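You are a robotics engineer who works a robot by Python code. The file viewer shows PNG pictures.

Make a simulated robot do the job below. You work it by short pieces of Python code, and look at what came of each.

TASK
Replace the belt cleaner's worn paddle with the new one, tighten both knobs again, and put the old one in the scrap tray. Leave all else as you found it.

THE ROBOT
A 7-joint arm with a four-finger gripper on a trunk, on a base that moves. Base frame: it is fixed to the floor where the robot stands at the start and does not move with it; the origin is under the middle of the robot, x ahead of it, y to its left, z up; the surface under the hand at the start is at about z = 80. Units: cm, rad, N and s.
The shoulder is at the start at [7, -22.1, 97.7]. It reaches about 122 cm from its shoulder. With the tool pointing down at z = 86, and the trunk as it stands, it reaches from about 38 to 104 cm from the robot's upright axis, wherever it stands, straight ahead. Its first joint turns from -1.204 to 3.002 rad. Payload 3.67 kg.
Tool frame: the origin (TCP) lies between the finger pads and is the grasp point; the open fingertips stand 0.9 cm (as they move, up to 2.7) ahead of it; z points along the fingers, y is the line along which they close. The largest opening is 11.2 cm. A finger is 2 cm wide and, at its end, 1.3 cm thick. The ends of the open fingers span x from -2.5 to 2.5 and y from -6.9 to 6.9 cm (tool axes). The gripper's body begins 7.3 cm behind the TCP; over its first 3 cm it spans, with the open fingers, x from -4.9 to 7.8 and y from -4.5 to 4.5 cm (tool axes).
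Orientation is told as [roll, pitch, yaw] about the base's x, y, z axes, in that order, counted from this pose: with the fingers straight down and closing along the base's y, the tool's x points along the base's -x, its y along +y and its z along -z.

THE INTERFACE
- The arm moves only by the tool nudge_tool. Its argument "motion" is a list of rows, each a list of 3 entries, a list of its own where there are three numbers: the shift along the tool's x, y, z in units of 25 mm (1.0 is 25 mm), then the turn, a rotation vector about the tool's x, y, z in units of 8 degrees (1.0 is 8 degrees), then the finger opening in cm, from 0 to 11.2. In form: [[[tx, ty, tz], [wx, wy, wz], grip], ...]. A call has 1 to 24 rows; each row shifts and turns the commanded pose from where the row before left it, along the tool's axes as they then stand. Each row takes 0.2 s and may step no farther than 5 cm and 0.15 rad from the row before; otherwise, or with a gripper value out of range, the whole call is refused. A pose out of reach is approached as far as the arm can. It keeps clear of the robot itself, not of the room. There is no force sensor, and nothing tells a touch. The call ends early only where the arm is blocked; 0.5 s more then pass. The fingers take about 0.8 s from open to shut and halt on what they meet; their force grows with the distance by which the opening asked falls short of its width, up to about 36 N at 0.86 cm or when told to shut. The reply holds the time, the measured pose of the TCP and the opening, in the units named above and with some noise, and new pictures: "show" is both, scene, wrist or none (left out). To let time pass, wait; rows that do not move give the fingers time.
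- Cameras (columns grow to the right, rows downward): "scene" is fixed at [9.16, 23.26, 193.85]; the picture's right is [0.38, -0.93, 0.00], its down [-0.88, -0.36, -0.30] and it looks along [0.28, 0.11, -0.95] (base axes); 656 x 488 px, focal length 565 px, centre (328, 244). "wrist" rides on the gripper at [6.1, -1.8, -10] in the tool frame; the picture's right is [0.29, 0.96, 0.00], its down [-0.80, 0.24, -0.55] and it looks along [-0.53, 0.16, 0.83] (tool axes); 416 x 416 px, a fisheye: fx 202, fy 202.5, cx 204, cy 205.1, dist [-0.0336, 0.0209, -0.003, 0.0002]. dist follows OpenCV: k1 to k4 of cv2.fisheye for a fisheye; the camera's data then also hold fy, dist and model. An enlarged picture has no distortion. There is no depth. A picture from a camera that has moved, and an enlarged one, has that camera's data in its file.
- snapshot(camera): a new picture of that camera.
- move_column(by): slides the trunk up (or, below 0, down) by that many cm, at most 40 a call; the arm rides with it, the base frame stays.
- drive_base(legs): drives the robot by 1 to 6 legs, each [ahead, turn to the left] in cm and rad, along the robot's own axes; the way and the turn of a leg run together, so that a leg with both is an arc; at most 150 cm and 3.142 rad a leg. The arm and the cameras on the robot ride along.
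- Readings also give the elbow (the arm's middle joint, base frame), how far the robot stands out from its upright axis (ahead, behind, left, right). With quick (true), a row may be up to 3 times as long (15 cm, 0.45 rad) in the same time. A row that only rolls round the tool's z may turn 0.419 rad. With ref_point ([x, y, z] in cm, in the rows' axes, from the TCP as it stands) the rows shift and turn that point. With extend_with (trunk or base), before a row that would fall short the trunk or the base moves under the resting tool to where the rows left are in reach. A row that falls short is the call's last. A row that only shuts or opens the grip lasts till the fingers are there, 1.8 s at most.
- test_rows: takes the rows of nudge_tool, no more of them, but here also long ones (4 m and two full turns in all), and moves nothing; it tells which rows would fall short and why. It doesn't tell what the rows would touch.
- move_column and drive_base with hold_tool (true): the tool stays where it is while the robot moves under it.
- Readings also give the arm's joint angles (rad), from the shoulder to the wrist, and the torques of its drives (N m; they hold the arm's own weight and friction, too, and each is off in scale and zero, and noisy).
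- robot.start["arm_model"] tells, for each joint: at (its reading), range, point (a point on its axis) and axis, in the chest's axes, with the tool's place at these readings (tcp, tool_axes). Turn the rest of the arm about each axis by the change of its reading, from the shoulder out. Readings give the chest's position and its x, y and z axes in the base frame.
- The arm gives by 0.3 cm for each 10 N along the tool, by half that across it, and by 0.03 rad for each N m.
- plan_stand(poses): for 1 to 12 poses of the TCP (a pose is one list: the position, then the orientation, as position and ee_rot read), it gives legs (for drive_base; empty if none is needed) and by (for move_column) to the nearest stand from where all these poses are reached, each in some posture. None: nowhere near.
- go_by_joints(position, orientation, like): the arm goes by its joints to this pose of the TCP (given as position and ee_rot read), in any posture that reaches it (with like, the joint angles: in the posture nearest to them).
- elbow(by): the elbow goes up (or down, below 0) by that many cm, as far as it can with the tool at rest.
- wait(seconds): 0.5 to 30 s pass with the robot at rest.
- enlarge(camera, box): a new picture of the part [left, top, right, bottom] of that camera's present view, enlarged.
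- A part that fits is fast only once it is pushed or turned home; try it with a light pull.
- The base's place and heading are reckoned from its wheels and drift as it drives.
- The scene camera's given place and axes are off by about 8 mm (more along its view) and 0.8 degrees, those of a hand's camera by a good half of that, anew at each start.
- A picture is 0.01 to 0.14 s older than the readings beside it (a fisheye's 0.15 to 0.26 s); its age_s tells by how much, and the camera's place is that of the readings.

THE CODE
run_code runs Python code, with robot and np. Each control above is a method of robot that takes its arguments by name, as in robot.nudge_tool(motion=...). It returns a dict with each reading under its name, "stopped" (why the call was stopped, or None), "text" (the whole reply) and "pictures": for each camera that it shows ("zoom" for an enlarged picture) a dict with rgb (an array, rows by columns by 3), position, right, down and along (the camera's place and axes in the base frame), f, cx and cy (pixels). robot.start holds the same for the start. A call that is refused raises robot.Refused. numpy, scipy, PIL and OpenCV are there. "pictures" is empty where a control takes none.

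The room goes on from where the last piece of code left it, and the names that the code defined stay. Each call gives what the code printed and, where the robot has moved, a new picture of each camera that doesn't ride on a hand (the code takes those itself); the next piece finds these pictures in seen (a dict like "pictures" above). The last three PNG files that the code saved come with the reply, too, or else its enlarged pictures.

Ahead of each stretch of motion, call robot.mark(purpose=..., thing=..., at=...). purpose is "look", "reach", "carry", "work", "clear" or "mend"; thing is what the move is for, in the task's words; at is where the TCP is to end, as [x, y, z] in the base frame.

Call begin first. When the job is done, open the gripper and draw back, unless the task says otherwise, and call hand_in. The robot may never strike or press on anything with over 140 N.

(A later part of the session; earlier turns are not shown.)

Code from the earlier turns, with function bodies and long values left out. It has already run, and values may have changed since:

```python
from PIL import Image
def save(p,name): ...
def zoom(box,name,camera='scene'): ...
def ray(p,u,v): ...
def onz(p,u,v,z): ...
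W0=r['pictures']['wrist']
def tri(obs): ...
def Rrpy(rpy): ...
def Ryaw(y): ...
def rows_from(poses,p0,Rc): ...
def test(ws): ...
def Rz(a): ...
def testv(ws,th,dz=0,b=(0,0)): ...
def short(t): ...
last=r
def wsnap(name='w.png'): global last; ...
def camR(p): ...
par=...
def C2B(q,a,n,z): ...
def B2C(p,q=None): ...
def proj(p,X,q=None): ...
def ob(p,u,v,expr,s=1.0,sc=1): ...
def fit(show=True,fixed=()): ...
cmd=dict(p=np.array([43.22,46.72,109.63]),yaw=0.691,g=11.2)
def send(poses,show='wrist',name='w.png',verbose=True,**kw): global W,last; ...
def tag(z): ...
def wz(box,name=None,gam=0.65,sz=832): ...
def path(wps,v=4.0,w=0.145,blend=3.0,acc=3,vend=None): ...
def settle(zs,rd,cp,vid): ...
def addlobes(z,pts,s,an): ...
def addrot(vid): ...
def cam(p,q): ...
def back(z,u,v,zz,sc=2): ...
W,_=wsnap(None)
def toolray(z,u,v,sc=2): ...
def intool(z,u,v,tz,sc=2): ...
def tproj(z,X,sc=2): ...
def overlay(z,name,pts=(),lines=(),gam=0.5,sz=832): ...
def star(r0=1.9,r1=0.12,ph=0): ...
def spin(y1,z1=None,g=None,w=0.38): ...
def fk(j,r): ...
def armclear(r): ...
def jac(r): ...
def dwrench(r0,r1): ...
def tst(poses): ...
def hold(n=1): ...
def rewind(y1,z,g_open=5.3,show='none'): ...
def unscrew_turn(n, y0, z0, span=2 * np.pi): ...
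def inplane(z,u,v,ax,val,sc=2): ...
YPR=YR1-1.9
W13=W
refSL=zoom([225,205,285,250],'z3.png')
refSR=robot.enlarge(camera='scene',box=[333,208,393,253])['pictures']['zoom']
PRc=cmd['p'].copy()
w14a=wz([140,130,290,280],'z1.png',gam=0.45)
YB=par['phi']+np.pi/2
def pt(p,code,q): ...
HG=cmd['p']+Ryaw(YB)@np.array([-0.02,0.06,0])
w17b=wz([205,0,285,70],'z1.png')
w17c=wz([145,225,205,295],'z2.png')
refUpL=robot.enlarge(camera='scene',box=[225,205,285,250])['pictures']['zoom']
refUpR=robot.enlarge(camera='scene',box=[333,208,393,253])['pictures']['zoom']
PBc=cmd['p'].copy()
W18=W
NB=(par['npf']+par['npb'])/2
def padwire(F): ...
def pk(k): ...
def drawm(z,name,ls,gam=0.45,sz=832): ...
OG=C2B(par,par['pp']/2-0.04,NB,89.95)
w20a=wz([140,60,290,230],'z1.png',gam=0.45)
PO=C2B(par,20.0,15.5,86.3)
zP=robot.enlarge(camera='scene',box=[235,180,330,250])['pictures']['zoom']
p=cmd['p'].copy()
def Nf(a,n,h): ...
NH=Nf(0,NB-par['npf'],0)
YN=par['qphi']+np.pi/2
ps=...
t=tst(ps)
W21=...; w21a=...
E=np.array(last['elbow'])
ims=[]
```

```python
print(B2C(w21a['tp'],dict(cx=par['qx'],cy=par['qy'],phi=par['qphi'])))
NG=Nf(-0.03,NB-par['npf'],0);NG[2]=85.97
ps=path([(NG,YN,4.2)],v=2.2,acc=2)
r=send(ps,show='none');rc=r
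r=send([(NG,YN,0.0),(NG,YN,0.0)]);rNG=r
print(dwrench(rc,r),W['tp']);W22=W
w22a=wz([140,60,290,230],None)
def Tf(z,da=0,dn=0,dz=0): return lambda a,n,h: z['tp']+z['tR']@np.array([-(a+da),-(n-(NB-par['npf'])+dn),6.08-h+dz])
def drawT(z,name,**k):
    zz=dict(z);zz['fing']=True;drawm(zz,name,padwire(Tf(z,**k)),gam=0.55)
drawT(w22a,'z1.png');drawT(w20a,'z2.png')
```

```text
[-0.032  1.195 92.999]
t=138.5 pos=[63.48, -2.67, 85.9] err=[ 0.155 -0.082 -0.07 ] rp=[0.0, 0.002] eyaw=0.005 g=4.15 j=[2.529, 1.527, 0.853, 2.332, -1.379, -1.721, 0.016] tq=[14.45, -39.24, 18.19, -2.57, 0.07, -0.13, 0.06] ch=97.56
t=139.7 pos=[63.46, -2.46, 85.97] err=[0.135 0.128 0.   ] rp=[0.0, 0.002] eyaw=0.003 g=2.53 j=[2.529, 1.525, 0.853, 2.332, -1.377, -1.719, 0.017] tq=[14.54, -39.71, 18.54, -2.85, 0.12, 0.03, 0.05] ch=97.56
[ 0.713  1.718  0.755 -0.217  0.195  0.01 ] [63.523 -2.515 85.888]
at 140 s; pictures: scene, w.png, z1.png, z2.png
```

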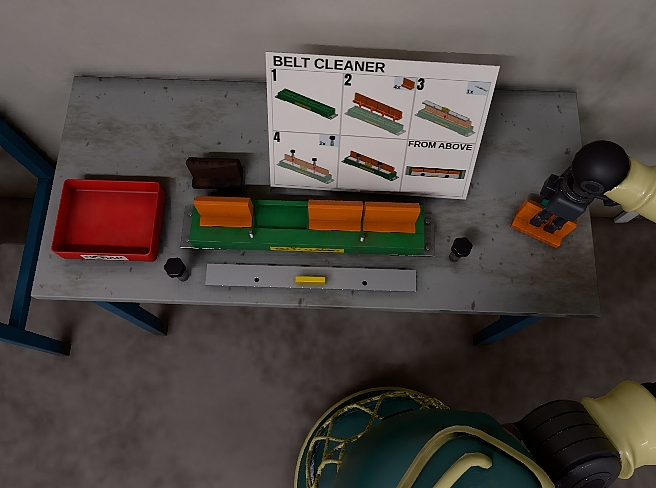

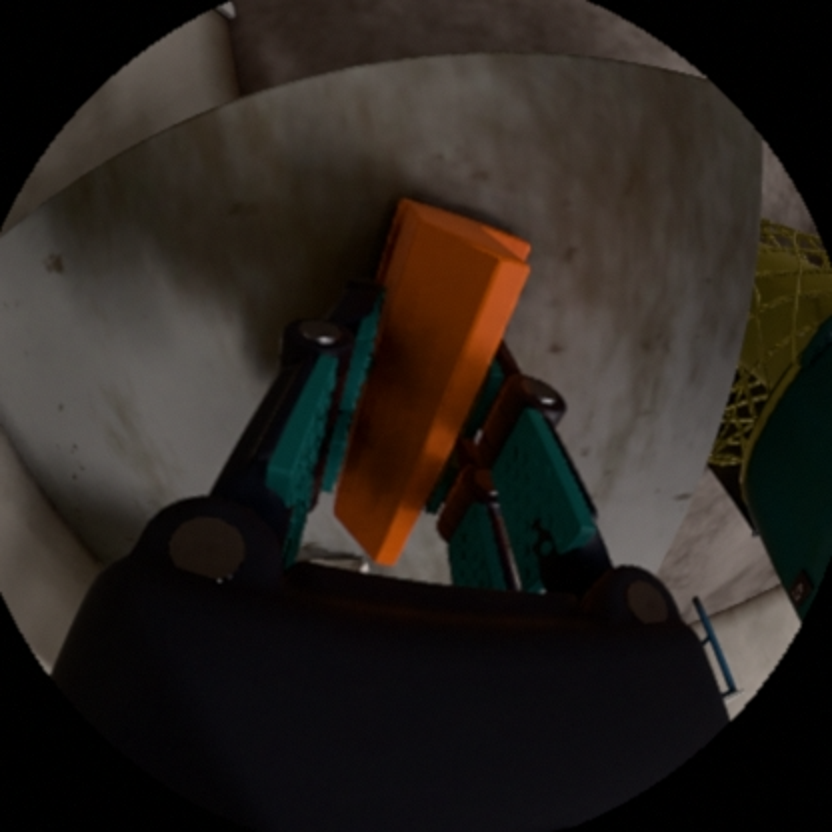

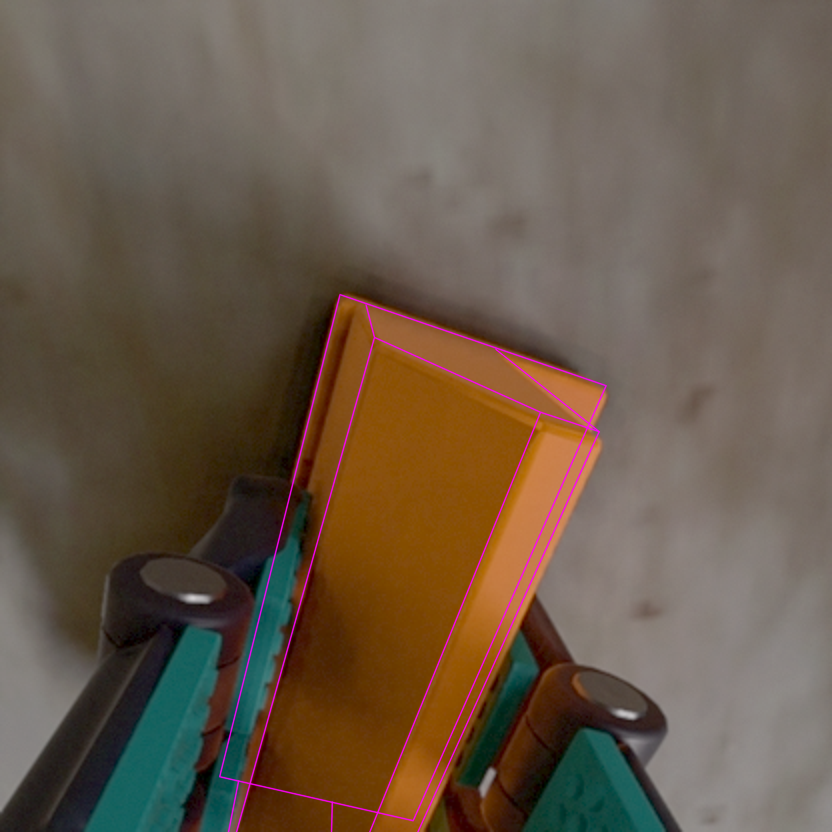

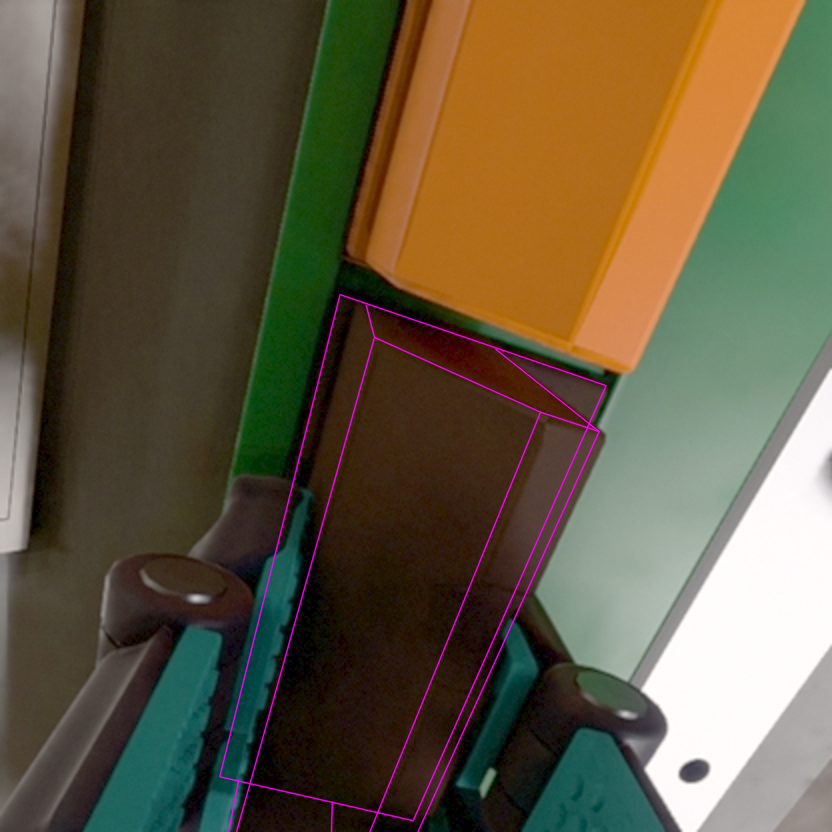

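```python
robot.mark(purpose='carry',thing='new paddle',at=[OG[0],OG[1],89.95])
ps=path([(C2B(par,-47,6.2,100.3),YN+0.05,0,3.5),(C2B(par,-20,5.6,100.6),YB-0.15,0,4.6),([OG[0],OG[1],100.4],YB,0,4.2),([OG[0],OG[1],98.4],YB,0,2.0)],blend=5)
t=tst(ps);print(len(ps),t,[B2C(p[0]).round(1).tolist() for p in ps])
if t.startswith('every'):
    r=send(ps+[ps[-1]]);rc=r
    W23=W;w23a=wz([140,60,290,230],None);settle([W23,w23a],last['position'],cmd['p'],23);addrot(23)
    drawm(w23a,'z1.png',padwire(pk(-.5))+padwire(Tf(w23a)),gam=0.6)
    print(B2C(w23a['tp']))
```

```text
19 every row is in reach [[-48.6, 6.4, 87.1], [-48.3, 6.4, 89.3], [-47.9, 6.3, 92.7], [-47.5, 6.3, 96.1], [-45.7, 6.2, 99.2], [-41.7, 6.1, 100.4], [-37.2, 6.0, 100.4], [-32.8, 5.9, 100.5], [-28.3, 5.8, 100.5], [-23.9, 5.7, 100.6], [-19.6, 5.6, 100.6], [-15.4, 5.5, 100.6], [-11.3, 5.4, 100.5], [-7.3, 5.4, 100.5], [-3.2, 5.3, 100.5], [0.8, 5.2, 100.4], [4.9, 5.1, 100.4], [5.5, 5.1, 99.0], [5.5, 5.1, 98.4]]
t=144.5 pos=[43.44, 47.84, 98.28] err=[-0.12  -0.076 -0.12 ] rp=[-0.003, 0.002] eyaw=0.004 g=2.53 j=[2.257, 0.314, 1.206, 1.775, -0.951, -1.358, 0.035] tq=[36.14, 4.59, 19.68, -10.65, 0.09, -0.2, 0.04] ch=97.77
[ 5.47   5.072 98.299]
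at 144 s; pictures: scene, w.png, z1.png
```

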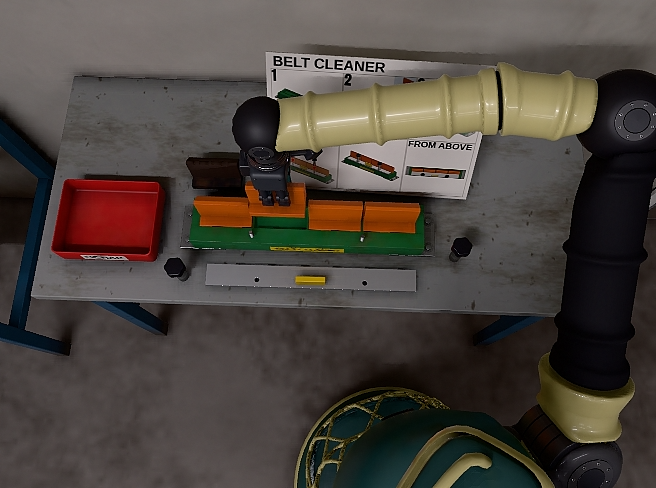

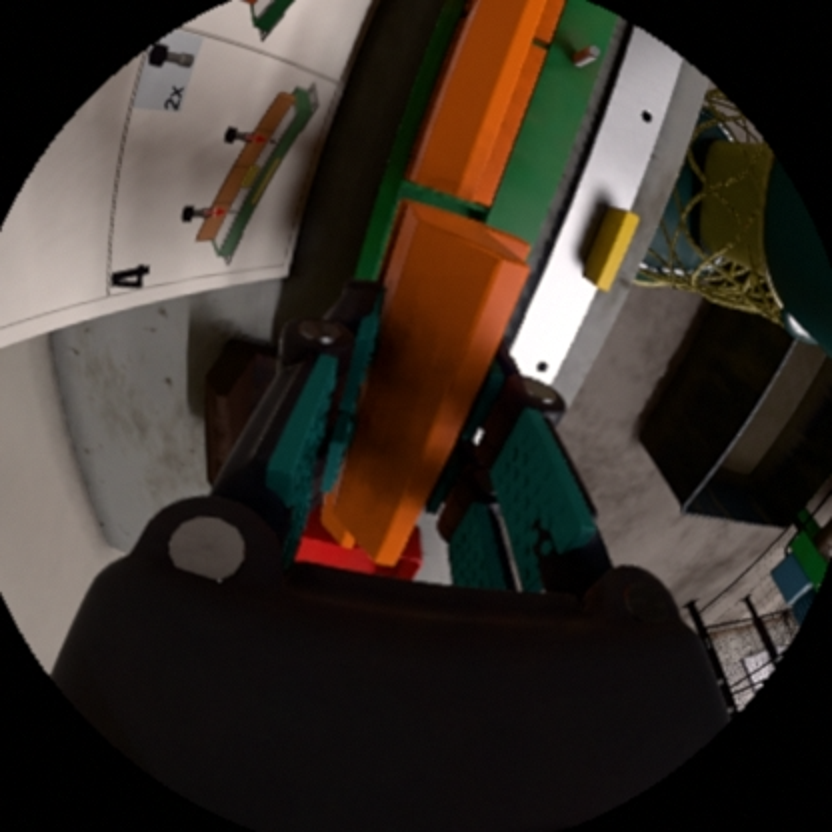

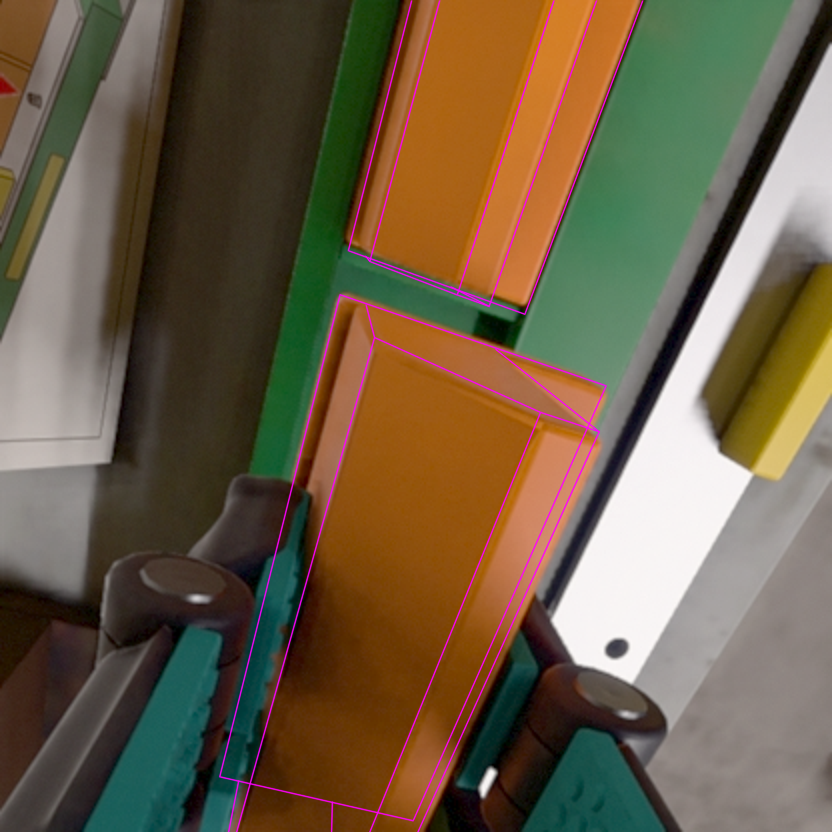

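```python
p=C2B(par,par['pp']/2-0.12,NB+0.02,91.85)
ps=path([(p,YB,0)],v=1.8,acc=2)
r=send(ps+[ps[-1]],name=None);print(dwrench(rc,r));rc=r
W24=W;w24a=wz([165,75,295,160],None);w24b=wz([140,60,290,230],None);settle([W24,w24a,w24b],last['position'],cmd['p'],24);addrot(24)
drawm(w24a,'z1.png',[],gam=0.55)
drawm(w24b,'z2.png',padwire(pk(-.5)),gam=0.55)
print(B2C(w24a['tp']))
```

```text
t=146.0 pos=[43.54, 47.88, 91.85] err=[-0.066  0.032  0.   ] rp=[-0.003, 0.002] eyaw=0.004 g=2.53 j=[2.196, 0.307, 1.164, 1.822, -1.023, -1.278, 0.075] tq=[36.78, 5.15, 19.6, -8.75, 0.13, -0.15, 0.04] ch=97.79
[-1.536 -5.927 -0.644  1.34  -0.288  0.004]
[ 5.422  5.149 91.842]
at 146 s; pictures: scene, z1.png, z2.png
```

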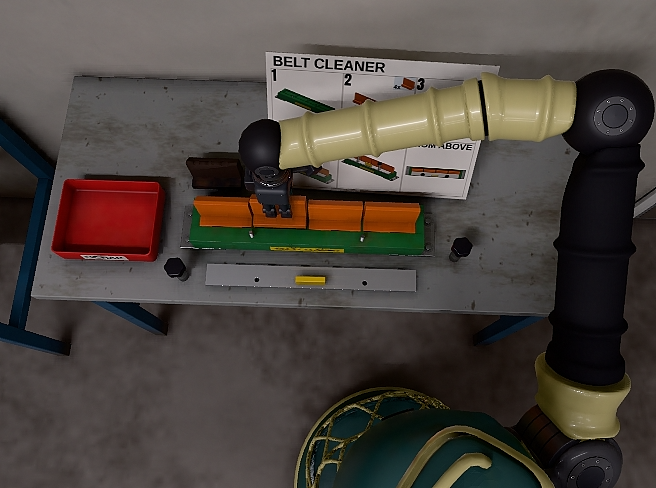

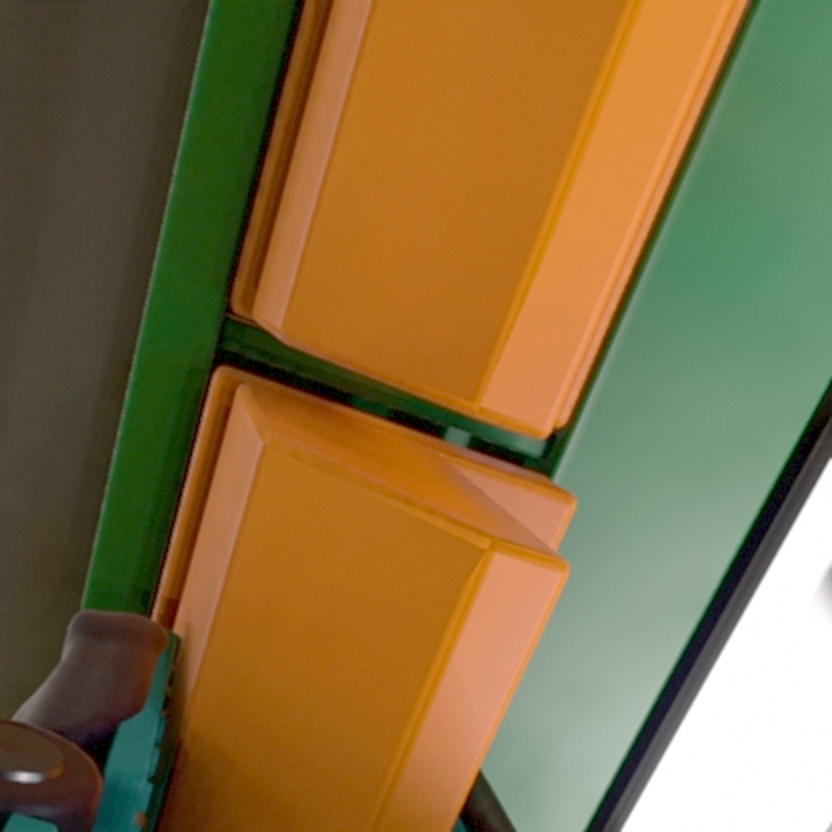

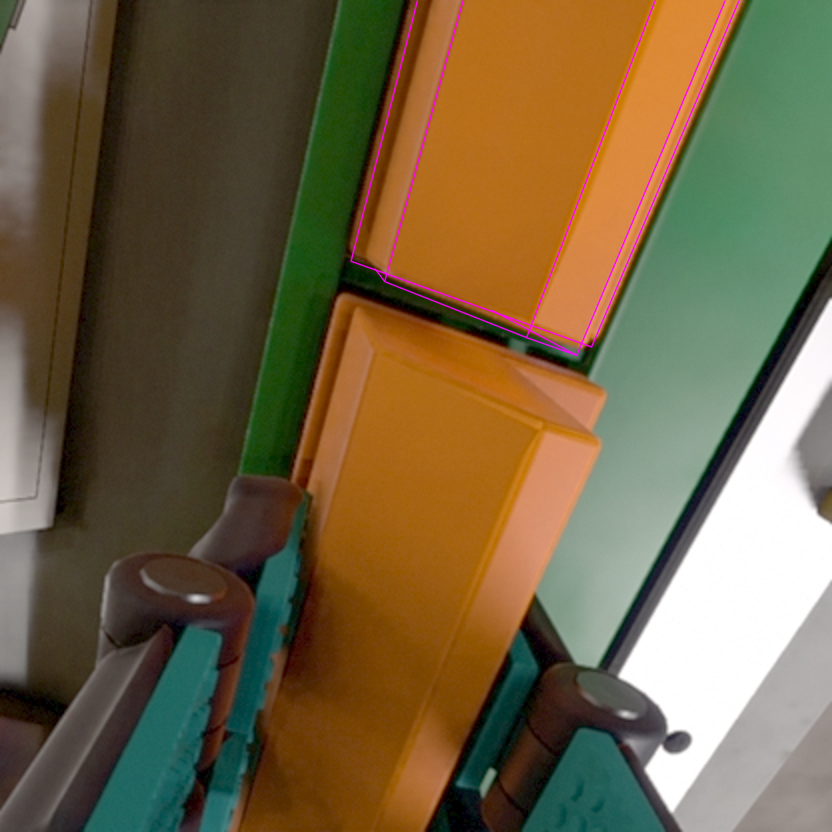

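```python
from scipy.ndimage import map_coordinates
def relview(zA,zB,pA,pB,zs,tzA,tzB):
    for a,b,zz in zip(pA,pB,zs):
        A=intool(zA,*a,tzA-zz);B=intool(zB,*b,tzB-zz);print(A[:2],B[:2],(B-A)[:2])
relview(w20a,w24b,[(347,257),(628,372),(572,343),(388,277)],[(349,255),(581,350),(528,328),(386,275)],[85.31,91.75,91.75,89.96],89.95,91.85)
def crop2(zA,zB,box,name,gam=0.5):
    out=[]
    for z in (zA,zB):
        im=(np.clip((z['rgb']/255.)**gam,0,1)*255).astype('uint8');im=Image.fromarray(im).resize((832,832),Image.BICUBIC).crop(box)
        out.append(np.array(im.resize((im.width*2,im.height*2),Image.BICUBIC)))
    Image.fromarray(np.hstack(out)).save(name)
crop2(w20a,w24b,(300,200,660,460),'t.png',0.4)
```

```text
[ 5.766 -1.659] [ 5.762 -1.618] [-0.005  0.041]
[5.79  1.193] [5.769 1.238] [-0.02   0.045]
[5.865 0.555] [5.803 0.538] [-0.062 -0.018]
[ 5.826 -1.2  ] [ 5.785 -1.124] [-0.041  0.077]
at 146 s; pictures: t.png
```

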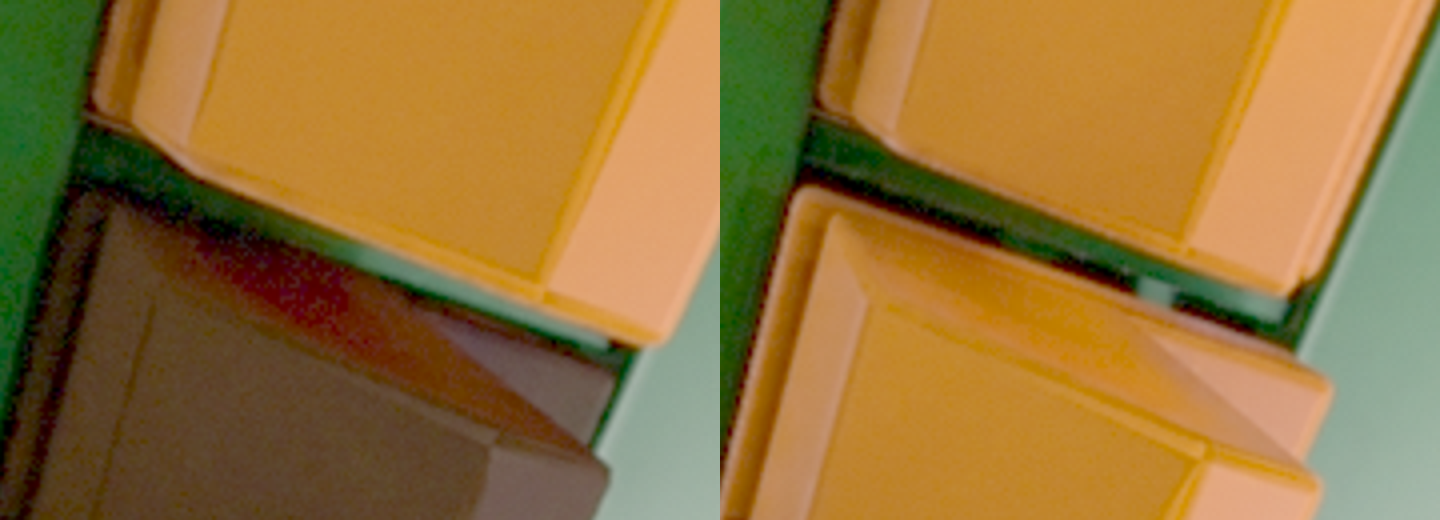

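```python
p=cmd['p']+Ryaw(YB)@np.array([-0.0,0.03,0])
def atz(p,z): return np.array([p[0],p[1],z])
r=send([(atz(p,91.45),YB,0),(atz(p,91.05),YB,0),(atz(p,90.7),YB,0)],show='none');f=dwrench(rc,r);print(f)
if f[2]>-5 and r['position'][2]<90.95:
    r=send([(atz(p,90.3),YB,0),(atz(p,89.95),YB,0),(atz(p,89.72),YB,0),(atz(p,89.72),YB,0)],name=None);print(dwrench(rc,r),W['tp'])
    w25b=wz([140,60,290,230],'z1.png',gam=0.55)
    crop2(w20a,w25b,(300,200,660,460),'t.png',0.4)
```

```text
t=147.1 pos=[43.54, 47.93, 90.59] err=[-0.038  0.092 -0.11 ] rp=[-0.003, 0.002] eyaw=0.004 g=2.53 j=[2.189, 0.304, 1.152, 1.831, -1.033, -1.26, 0.08] tq=[36.51, 5.05, 19.83, -9.13, 0.05, -0.06, 0.05] ch=97.79
[ 0.194  1.213 -0.081 -0.149  0.006 -0.009]
t=147.9 pos=[43.47, 47.74, 89.94] err=[-0.108 -0.098  0.22 ] rp=[-0.003, 0.0] eyaw=0.004 g=2.53 j=[2.185, 0.302, 1.145, 1.836, -1.038, -1.248, 0.082] tq=[33.37, 1.66, 17.09, -6.33, 0.38, -0.2, 0.17] ch=97.81
[-3.206  1.627 -6.765 -0.502 -0.547 -0.135] [43.63  48.054 89.742]
at 148 s; pictures: scene, z1.png, t.png
```

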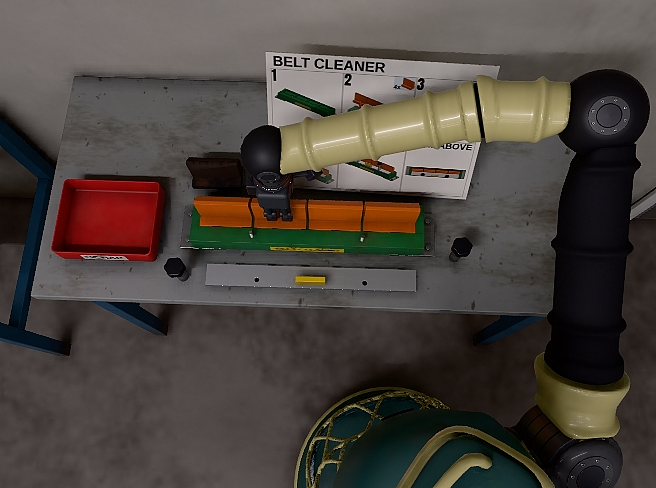

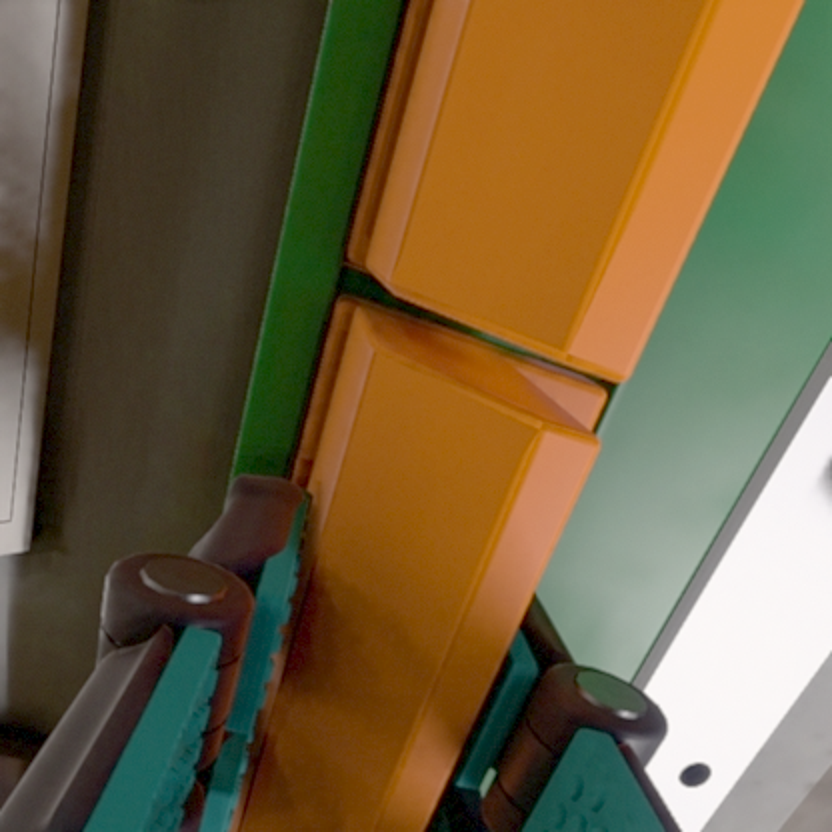

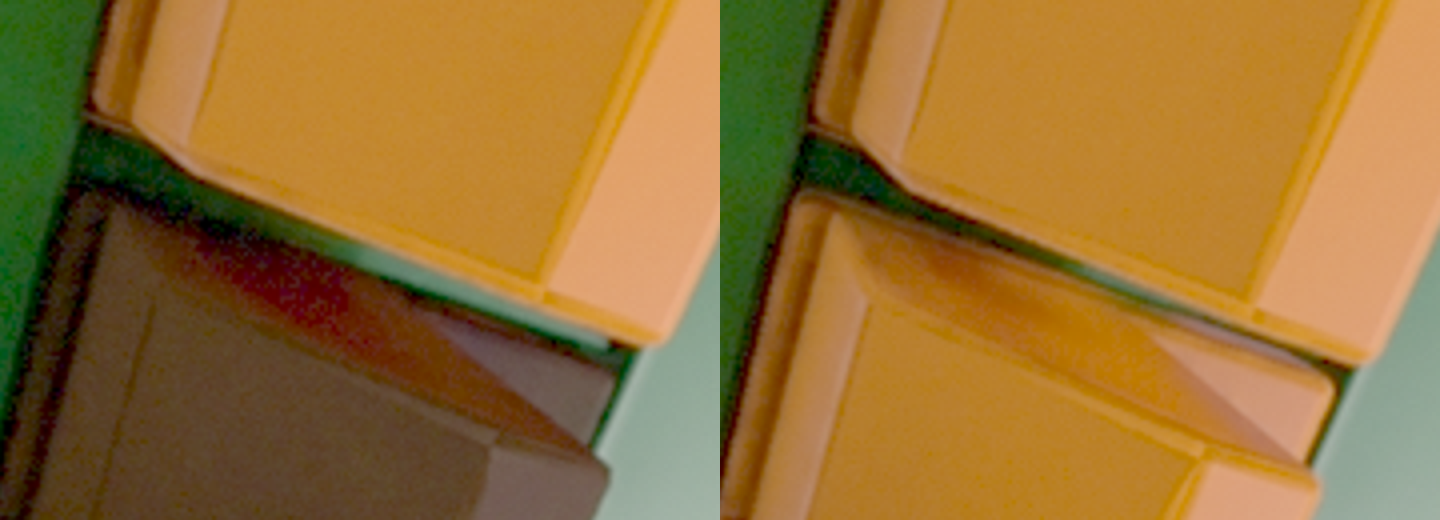

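```python
p=atz(cmd['p'],89.9)
robot.mark(purpose='clear',thing='new paddle',at=[p[0],p[1],97])
r=send([(p,YB,2.3),(p,YB,3.0),(p,YB,3.8),(p,YB,4.3)],show='none')
robot.mark(purpose='reach',thing='clamp bar handle',at=list(PBc))
ps=path([(atz(p,97.6),YB,4.3,3.0),(atz(PBc,96.5),YB,3.2,3.8),(atz(PBc,88),YB,3.0,3.5),(PBc,YB,3.0,1.8)],blend=2.5)
print(len(ps),[B2C(p[0]).round(1).tolist() for p in ps])
r=send(ps+[ps[-1]],name=None);rc=r;W26=W
def sub(Wx,box,s=4,gam=0.6):
    im=(np.clip((Wx['rgb']/255.)**gam,0,1)*255).astype('uint8');im=Image.fromarray(im).crop(box);return np.array(im.resize((im.width*s,im.height*s),Image.BICUBIC))
Image.fromarray(np.hstack([sub(W18,(150,10,300,290),3),sub(W26,(150,10,300,290),3)])).save('t.png')
zP2=zoom([190,180,430,260],'z2.png')
```

```text
t=149.4 pos=[43.45, 47.86, 89.89] err=[-0.128  0.022 -0.01 ] rp=[-0.002, 0.0] eyaw=0.004 g=4.26 j=[2.185, 0.302, 1.143, 1.836, -1.038, -1.246, 0.082] tq=[35.61, 4.71, 18.44, -8.47, 0.12, -0.18, -0.02] ch=97.79
13 [[5.4, 5.1, 90.9], [5.4, 5.1, 92.8], [5.4, 5.1, 95.6], [4.4, 3.0, 97.4], [2.8, -0.2, 97.2], [1.2, -3.4, 96.9], [-0.4, -6.7, 96.5], [-1.0, -8.0, 93.7], [-1.0, -8.0, 90.3], [-1.0, -8.0, 87.5], [-1.0, -8.0, 85.6], [-1.0, -8.0, 84.5], [-1.0, -8.0, 83.9]]
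t=152.6 pos=[33.27, 37.37, 83.88] err=[-0.164  0.023 -0.02 ] rp=[0.0, 0.0] eyaw=0.002 g=3.06 j=[2.234, 0.321, 1.119, 2.187, -1.126, -1.075, 0.374] tq=[30.92, 4.27, 16.23, -6.76, 0.0, -0.03, 0.15] ch=97.76
at 153 s; pictures: scene, t.png, z2.png
```

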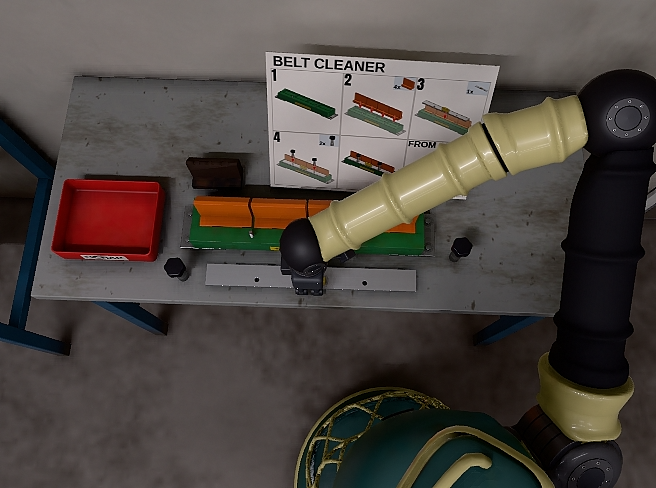

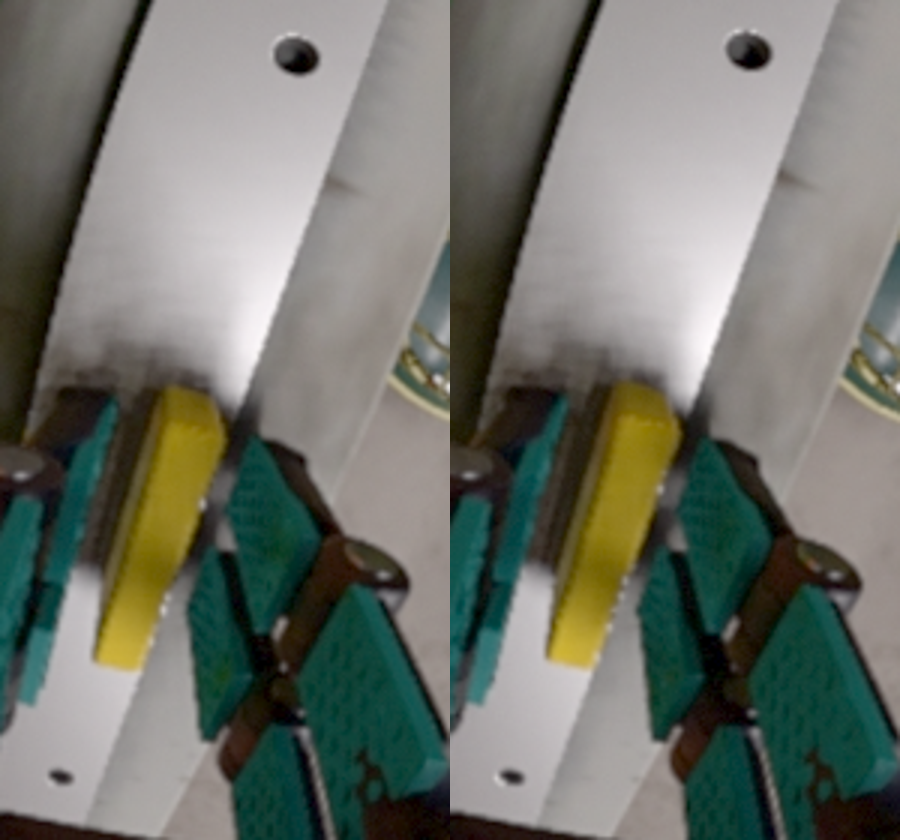

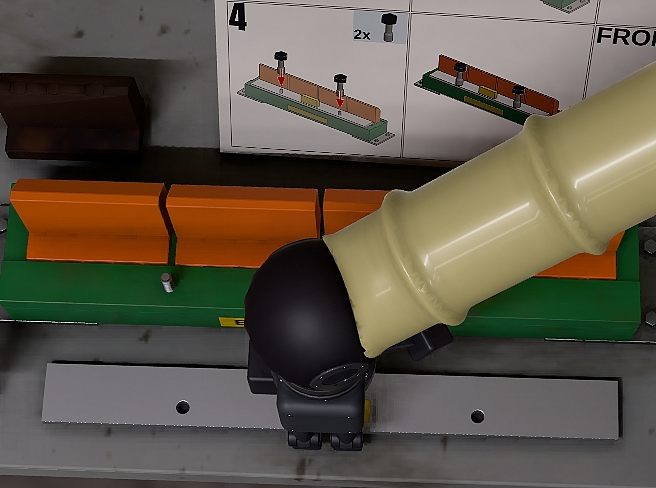

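```python
r=send([(cmd['p'],YB,0.0)],show='none')
robot.mark(purpose='carry',thing='clamp bar',at=list(HG))
ps=path([(atz(PBc,93.6),YB,0,2.2),(atz(HG,92.9),YB,0,2.2)],blend=2.0)
print(len(ps),[B2C(p[0]).round(1).tolist() for p in ps])
r=send(ps+[ps[-1]]);rc=r;W27=W
w27b=wz([205,0,285,70],None);w27c=wz([145,225,205,295],None)
def side(zs,name,gam=0.65,sz=620):
    Image.fromarray(np.hstack([np.array(Image.fromarray((np.clip((z['rgb']/255.)**gam,0,1)*255).astype('uint8')).resize((sz,int(sz*z['rgb'].shape[0]/z['rgb'].shape[1])),Image.BICUBIC)) for z in zs])).save(name)
side([w17b,w27b],'z1.png');side([w17c,w27c],'z2.png')
nowL=robot.enlarge(camera='scene',box=[225,205,285,250])['pictures']['zoom'];nowR=robot.enlarge(camera='scene',box=[333,208,393,253])['pictures']['zoom']
side([refUpL,nowL],'a.png',sz=656);side([refUpR,nowR],'b.png',sz=656)
Image.fromarray(np.vstack([np.array(Image.open('a.png')),np.array(Image.open('b.png'))])).save('z3.png')
import os;os.remove('a.png');os.remove('b.png')
```

```text
t=153.2 pos=[33.29, 37.36, 83.88] err=[-0.144  0.013 -0.02 ] rp=[-0.003, 0.001] eyaw=0.004 g=1.19 j=[2.234, 0.321, 1.119, 2.189, -1.127, -1.075, 0.374] tq=[30.84, 2.88, 15.86, -6.91, 0.18, -0.04, 0.05] ch=97.76
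10 [[-1.0, -8.0, 84.6], [-1.0, -8.0, 86.0], [-1.0, -8.0, 88.1], [-1.0, -8.0, 90.2], [-1.0, -7.9, 92.2], [-0.8, -6.5, 93.4], [-0.6, -4.4, 93.3], [-0.3, -2.3, 93.1], [-0.1, -1.0, 93.0], [-0.0, -0.3, 92.9]]
t=155.8 pos=[40.3, 40.92, 92.73] err=[-0.057  0.03  -0.17 ] rp=[0.001, 0.001] eyaw=0.002 g=1.19 j=[2.262, 0.393, 1.178, 2.005, -1.009, -1.255, 0.159] tq=[34.1, 2.11, 18.98, -9.49, -0.04, -0.06, 0.18] ch=97.66
at 156 s; pictures: scene, z1.png, z2.png, z3.png
```

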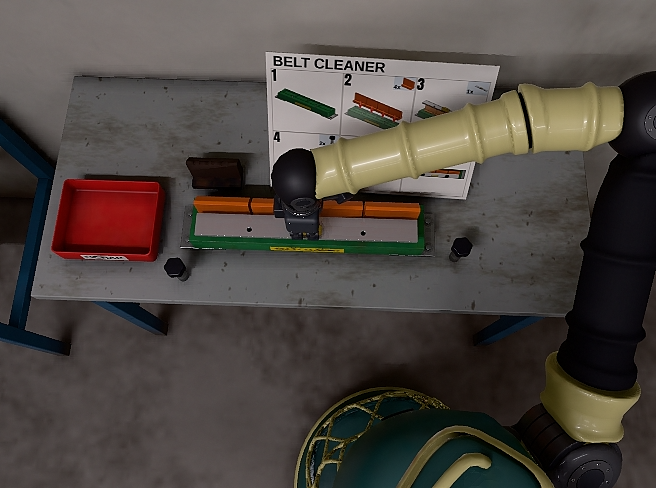

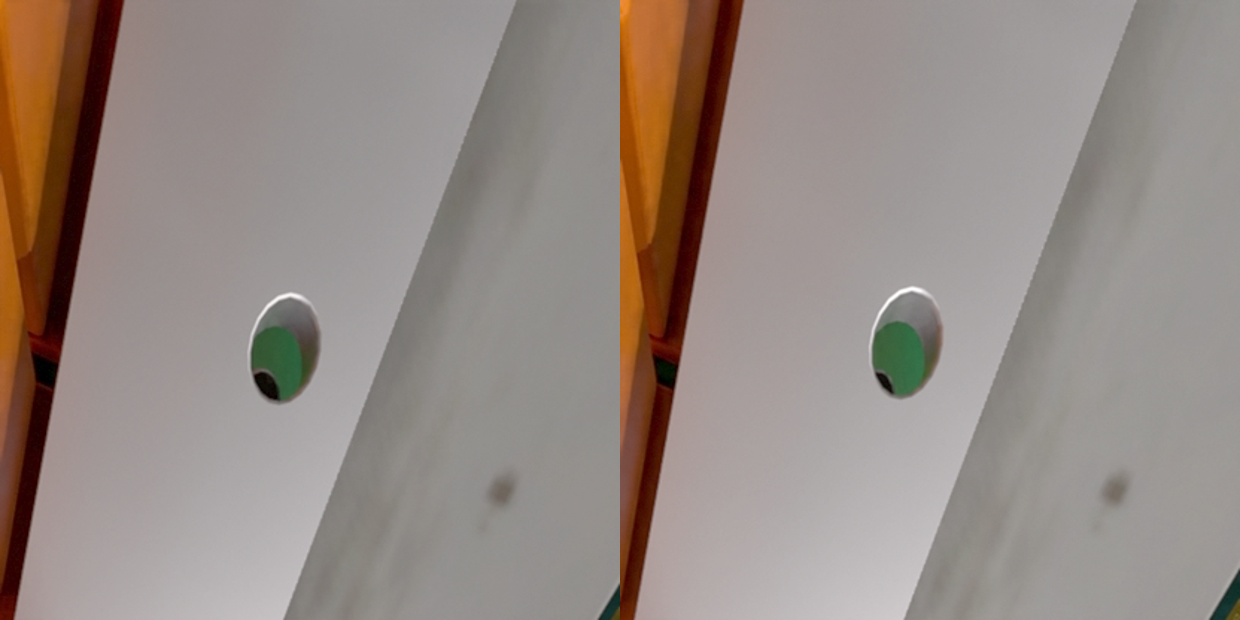

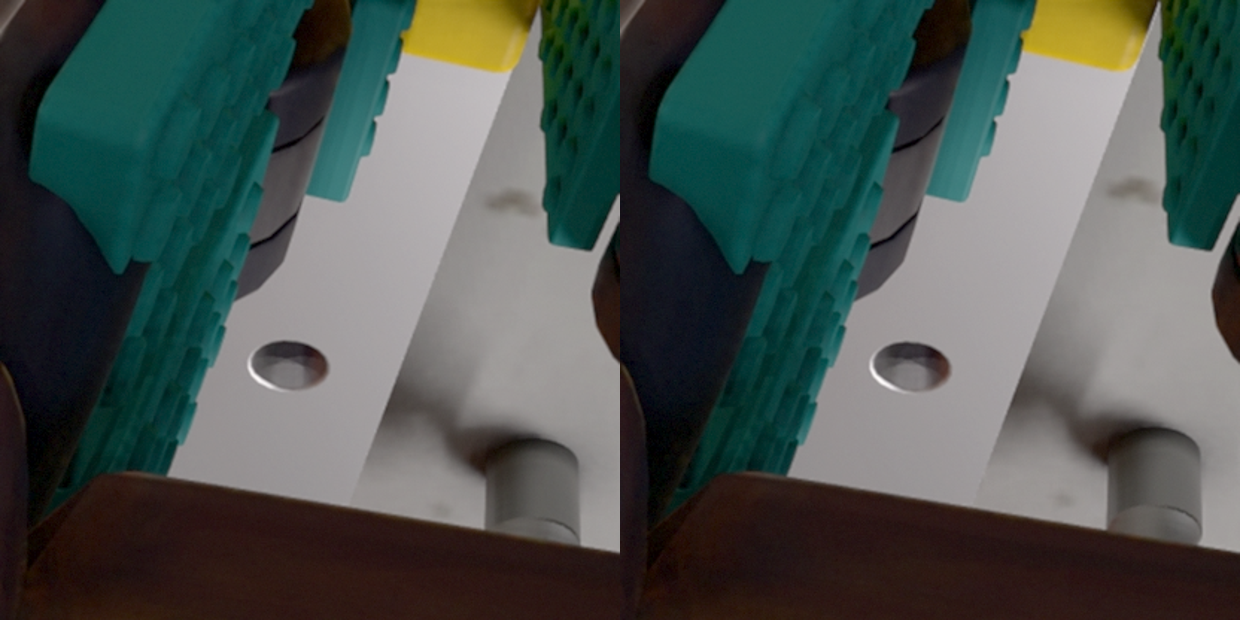

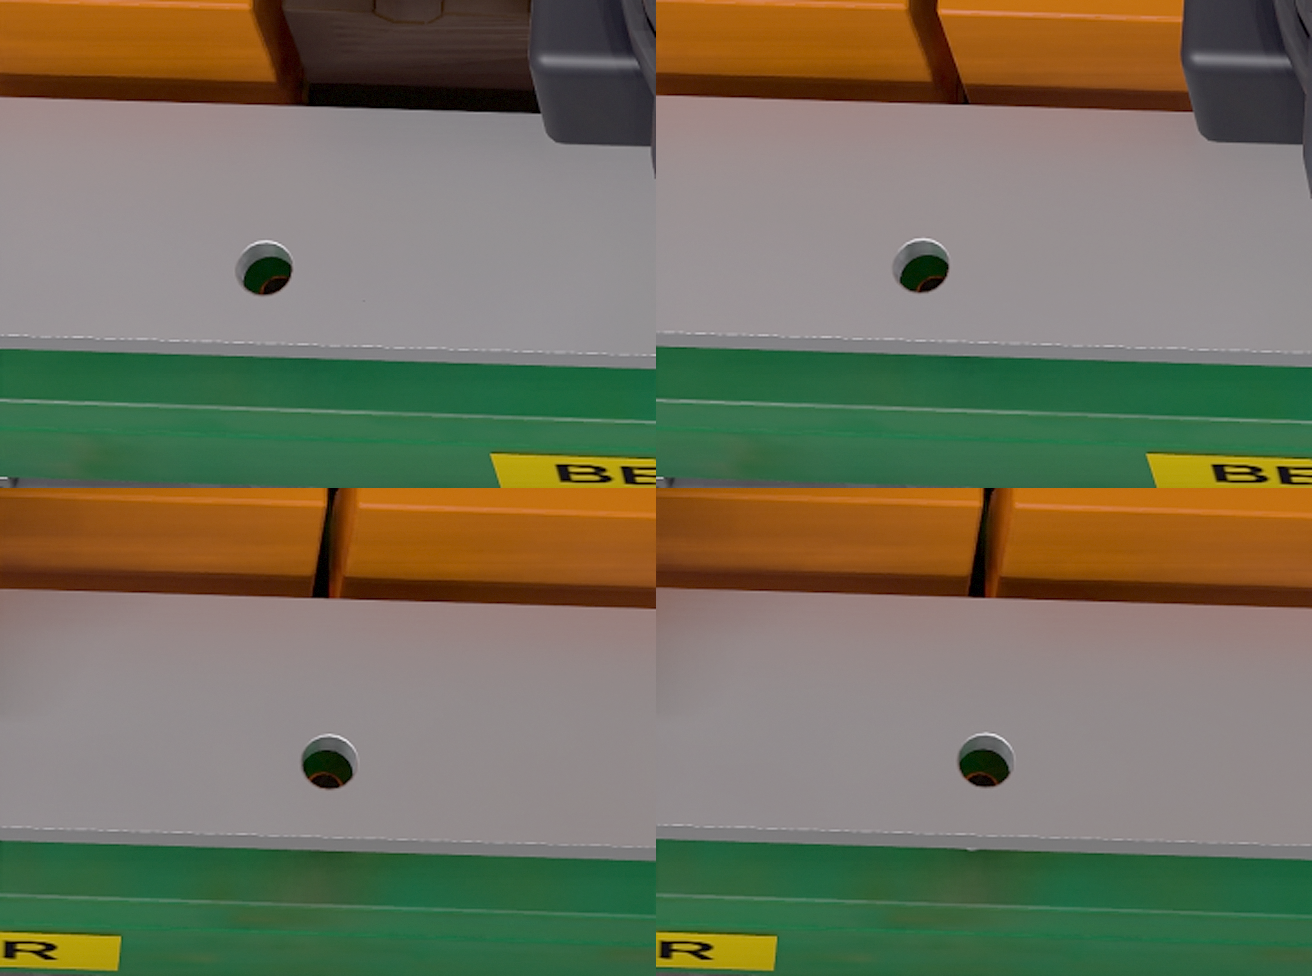

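```python
p=cmd['p']+Ryaw(YB)@np.array([-0.02,0.03,0])
r=send([(atz(p,92.4),YB,0),(atz(p,91.9),YB,0),(atz(p,91.5),YB,0),(atz(p,91.2),YB,0)],show='none');f=dwrench(rc,r);print(f)
if f[2]>-6 and r['position'][2]<91.35:
    r=send([(atz(p,90.6),YB,0),(atz(p,90.0),YB,0),(atz(p,89.6),YB,0),(atz(p,89.3),YB,0),(atz(p,89.3),YB,0)]);print(dwrench(rc,r),W['tp'])
nowL=robot.enlarge(camera='scene',box=[225,205,285,250])['pictures']['zoom'];nowR=robot.enlarge(camera='scene',box=[333,208,393,253])['pictures']['zoom']
def quad(zs,name,gam=0.65):
    ims=[(np.clip((z['rgb']/255.)**gam,0,1)*255).astype('uint8') for z in zs]
    Image.fromarray(np.vstack([np.hstack(ims[:2]),np.hstack(ims[2:])])).save(name)
quad([refSL,nowL,refSR,nowR],'z3.png')
```

```text
t=156.8 pos=[40.3, 40.83, 91.0] err=[-0.021 -0.068 -0.2  ] rp=[-0.001, 0.001] eyaw=0.002 g=1.19 j=[2.253, 0.387, 1.159, 2.019, -1.03, -1.227, 0.171] tq=[34.23, 1.02, 20.01, -8.51, 0.32, -0.29, -0.32] ch=97.66
[-1.78   0.028  1.178 -0.486 -0.021  0.5  ]
t=157.9 pos=[40.33, 40.96, 89.52] err=[0.009 0.062 0.22 ] rp=[-0.005, 0.001] eyaw=0.001 g=1.19 j=[2.236, 0.38, 1.145, 2.03, -1.059, -1.206, 0.187] tq=[31.68, 0.41, 18.02, -7.01, 0.41, 0.46, 0.02] ch=97.67
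[-2.773 -1.324 -4.997  0.462  0.109  0.162] [40.278 41.003 89.36 ]
at 158 s; pictures: scene, w.png, z3.png
```

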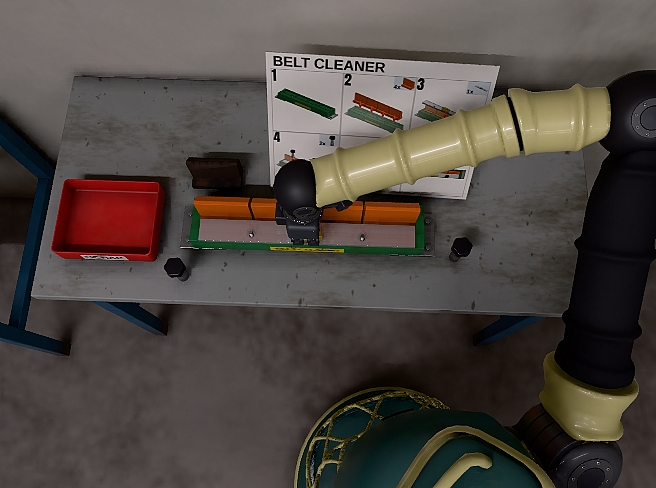

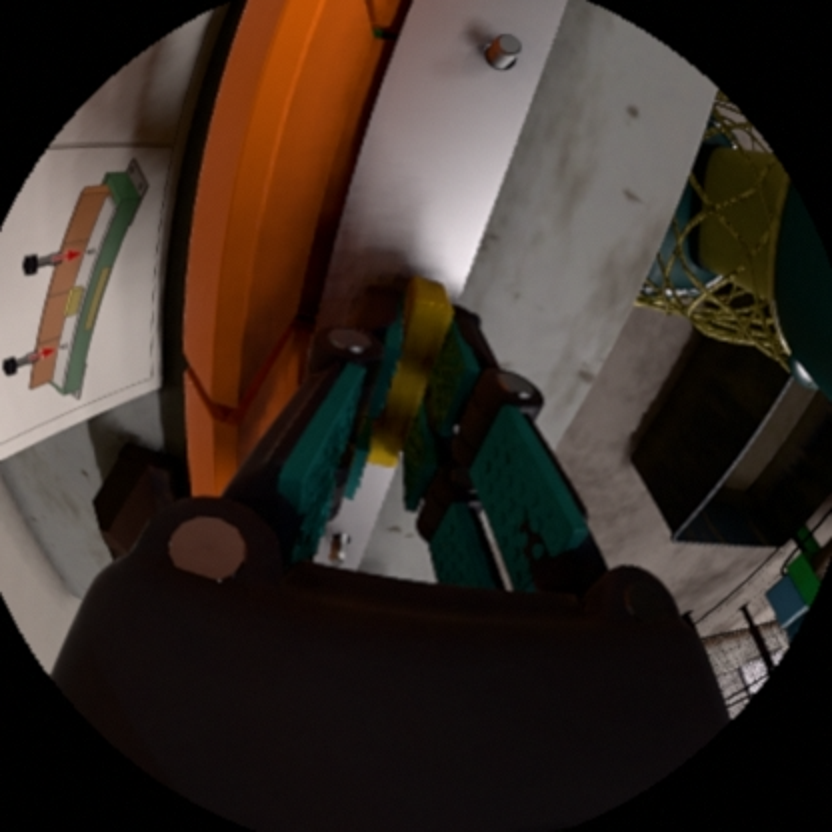

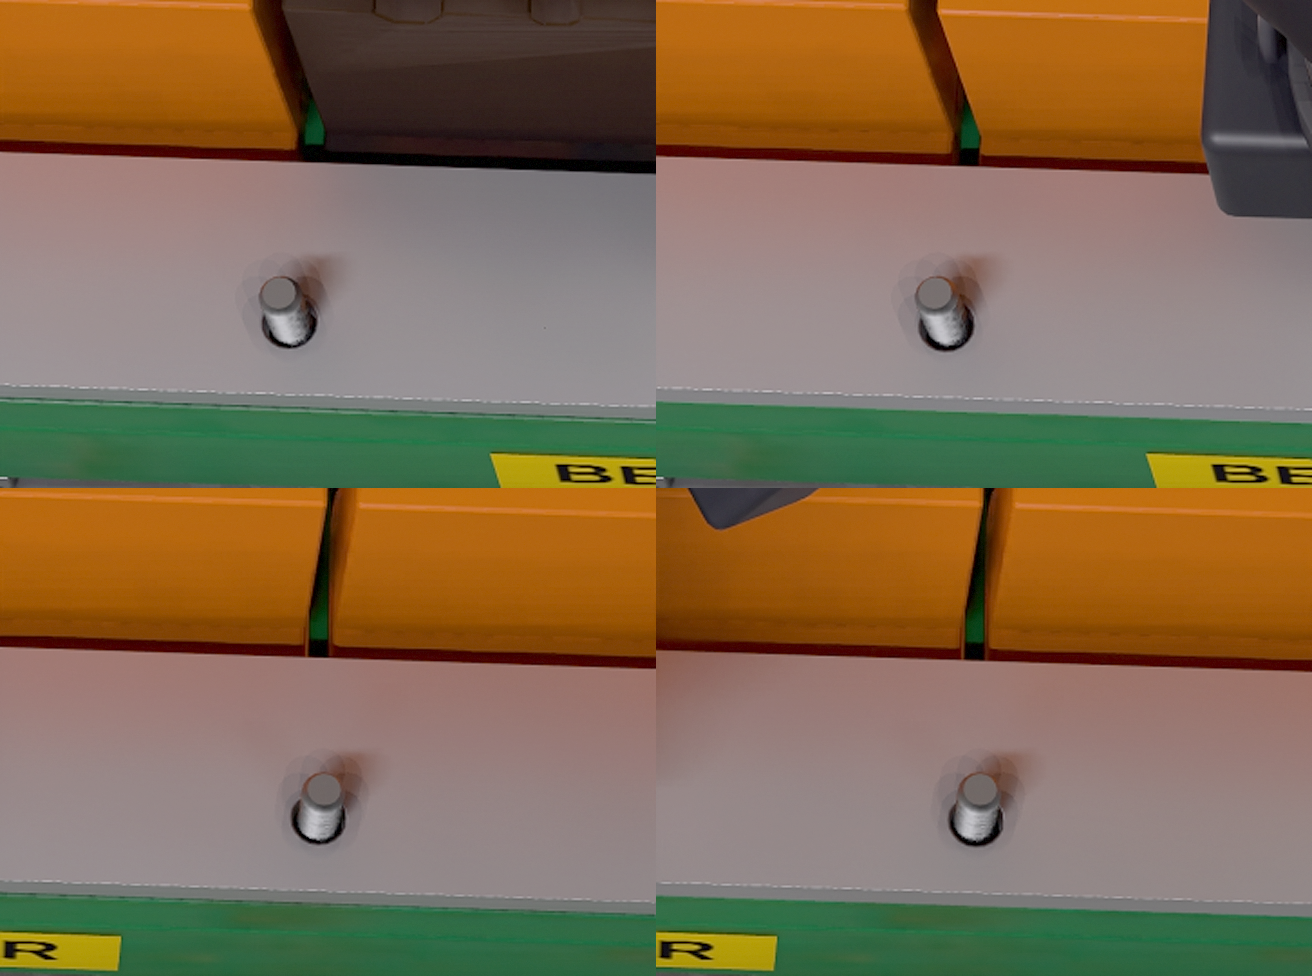

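```python
p=atz(cmd['p'],89.5)
robot.mark(purpose='clear',thing='clamp bar',at=[p[0],p[1],96])
r=send([(p,YB,1.0),(p,YB,1.7),(p,YB,2.6),(p,YB,2.6)],show='none')
robot.mark(purpose='reach',thing='right knob',at=list(PRc))
ps=path([(atz(p,97.0),YB,2.6,2.8),(atz(PRc,96.5),YPR-0.12,5.8,4.0),(atz(PRc,92.0),YPR,5.8,3.0),(PRc,YPR,5.8,1.8)],blend=2.5)
print(len(ps),[np.r_[B2C(p[0]),p[1],p[2]].round(1).tolist() for p in ps])
r=send(ps+[ps[-1]],name=None);rc=r
w28a=wz([140,130,290,280],None);side([w14a,w28a],'z1.png',0.45)
```

```text
t=159.0 pos=[40.29, 40.93, 89.47] err=[-0.031  0.032 -0.03 ] rp=[0.0, 0.003] eyaw=0.003 g=2.61 j=[2.234, 0.382, 1.145, 2.03, -1.054, -1.208, 0.183] tq=[32.23, 2.38, 17.49, -8.12, 0.03, -0.09, 0.09] ch=97.65
16 [[-0.0, -0.3, 90.4, 1.9, 2.6], [-0.0, -0.3, 92.2, 1.9, 2.6], [-0.0, -0.3, 94.8, 1.9, 2.6], [-2.0, -0.4, 96.9, 2.0, 2.8], [-5.8, -0.5, 96.9, 2.1, 3.2], [-9.6, -0.7, 96.8, 2.3, 3.6], [-13.4, -0.8, 96.8, 2.4, 4.0], [-17.2, -1.0, 96.7, 2.5, 4.4], [-21.0, -1.1, 96.7, 2.6, 4.8], [-24.8, -1.3, 96.6, 2.8, 5.2], [-28.6, -1.4, 96.5, 2.9, 5.6], [-30.6, -1.5, 94.5, 3.0, 5.8], [-30.6, -1.5, 91.9, 3.1, 5.8], [-30.6, -1.5, 90.0, 3.1, 5.8], [-30.6, -1.5, 88.8, 3.1, 5.8], [-30.6, -1.5, 88.3, 3.1, 5.8]]
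t=162.7 pos=[49.68, 11.79, 88.27] err=[ 0.036 -0.002  0.   ] rp=[-0.001, -0.001] eyaw=0.002 g=5.76 j=[2.215, 1.115, 1.208, 2.45, -1.223, -1.506, -1.138] tq=[21.46, -19.35, 16.38, -5.39, 0.06, -0.12, 0.17] ch=97.54
at 163 s; pictures: scene, z1.png
```

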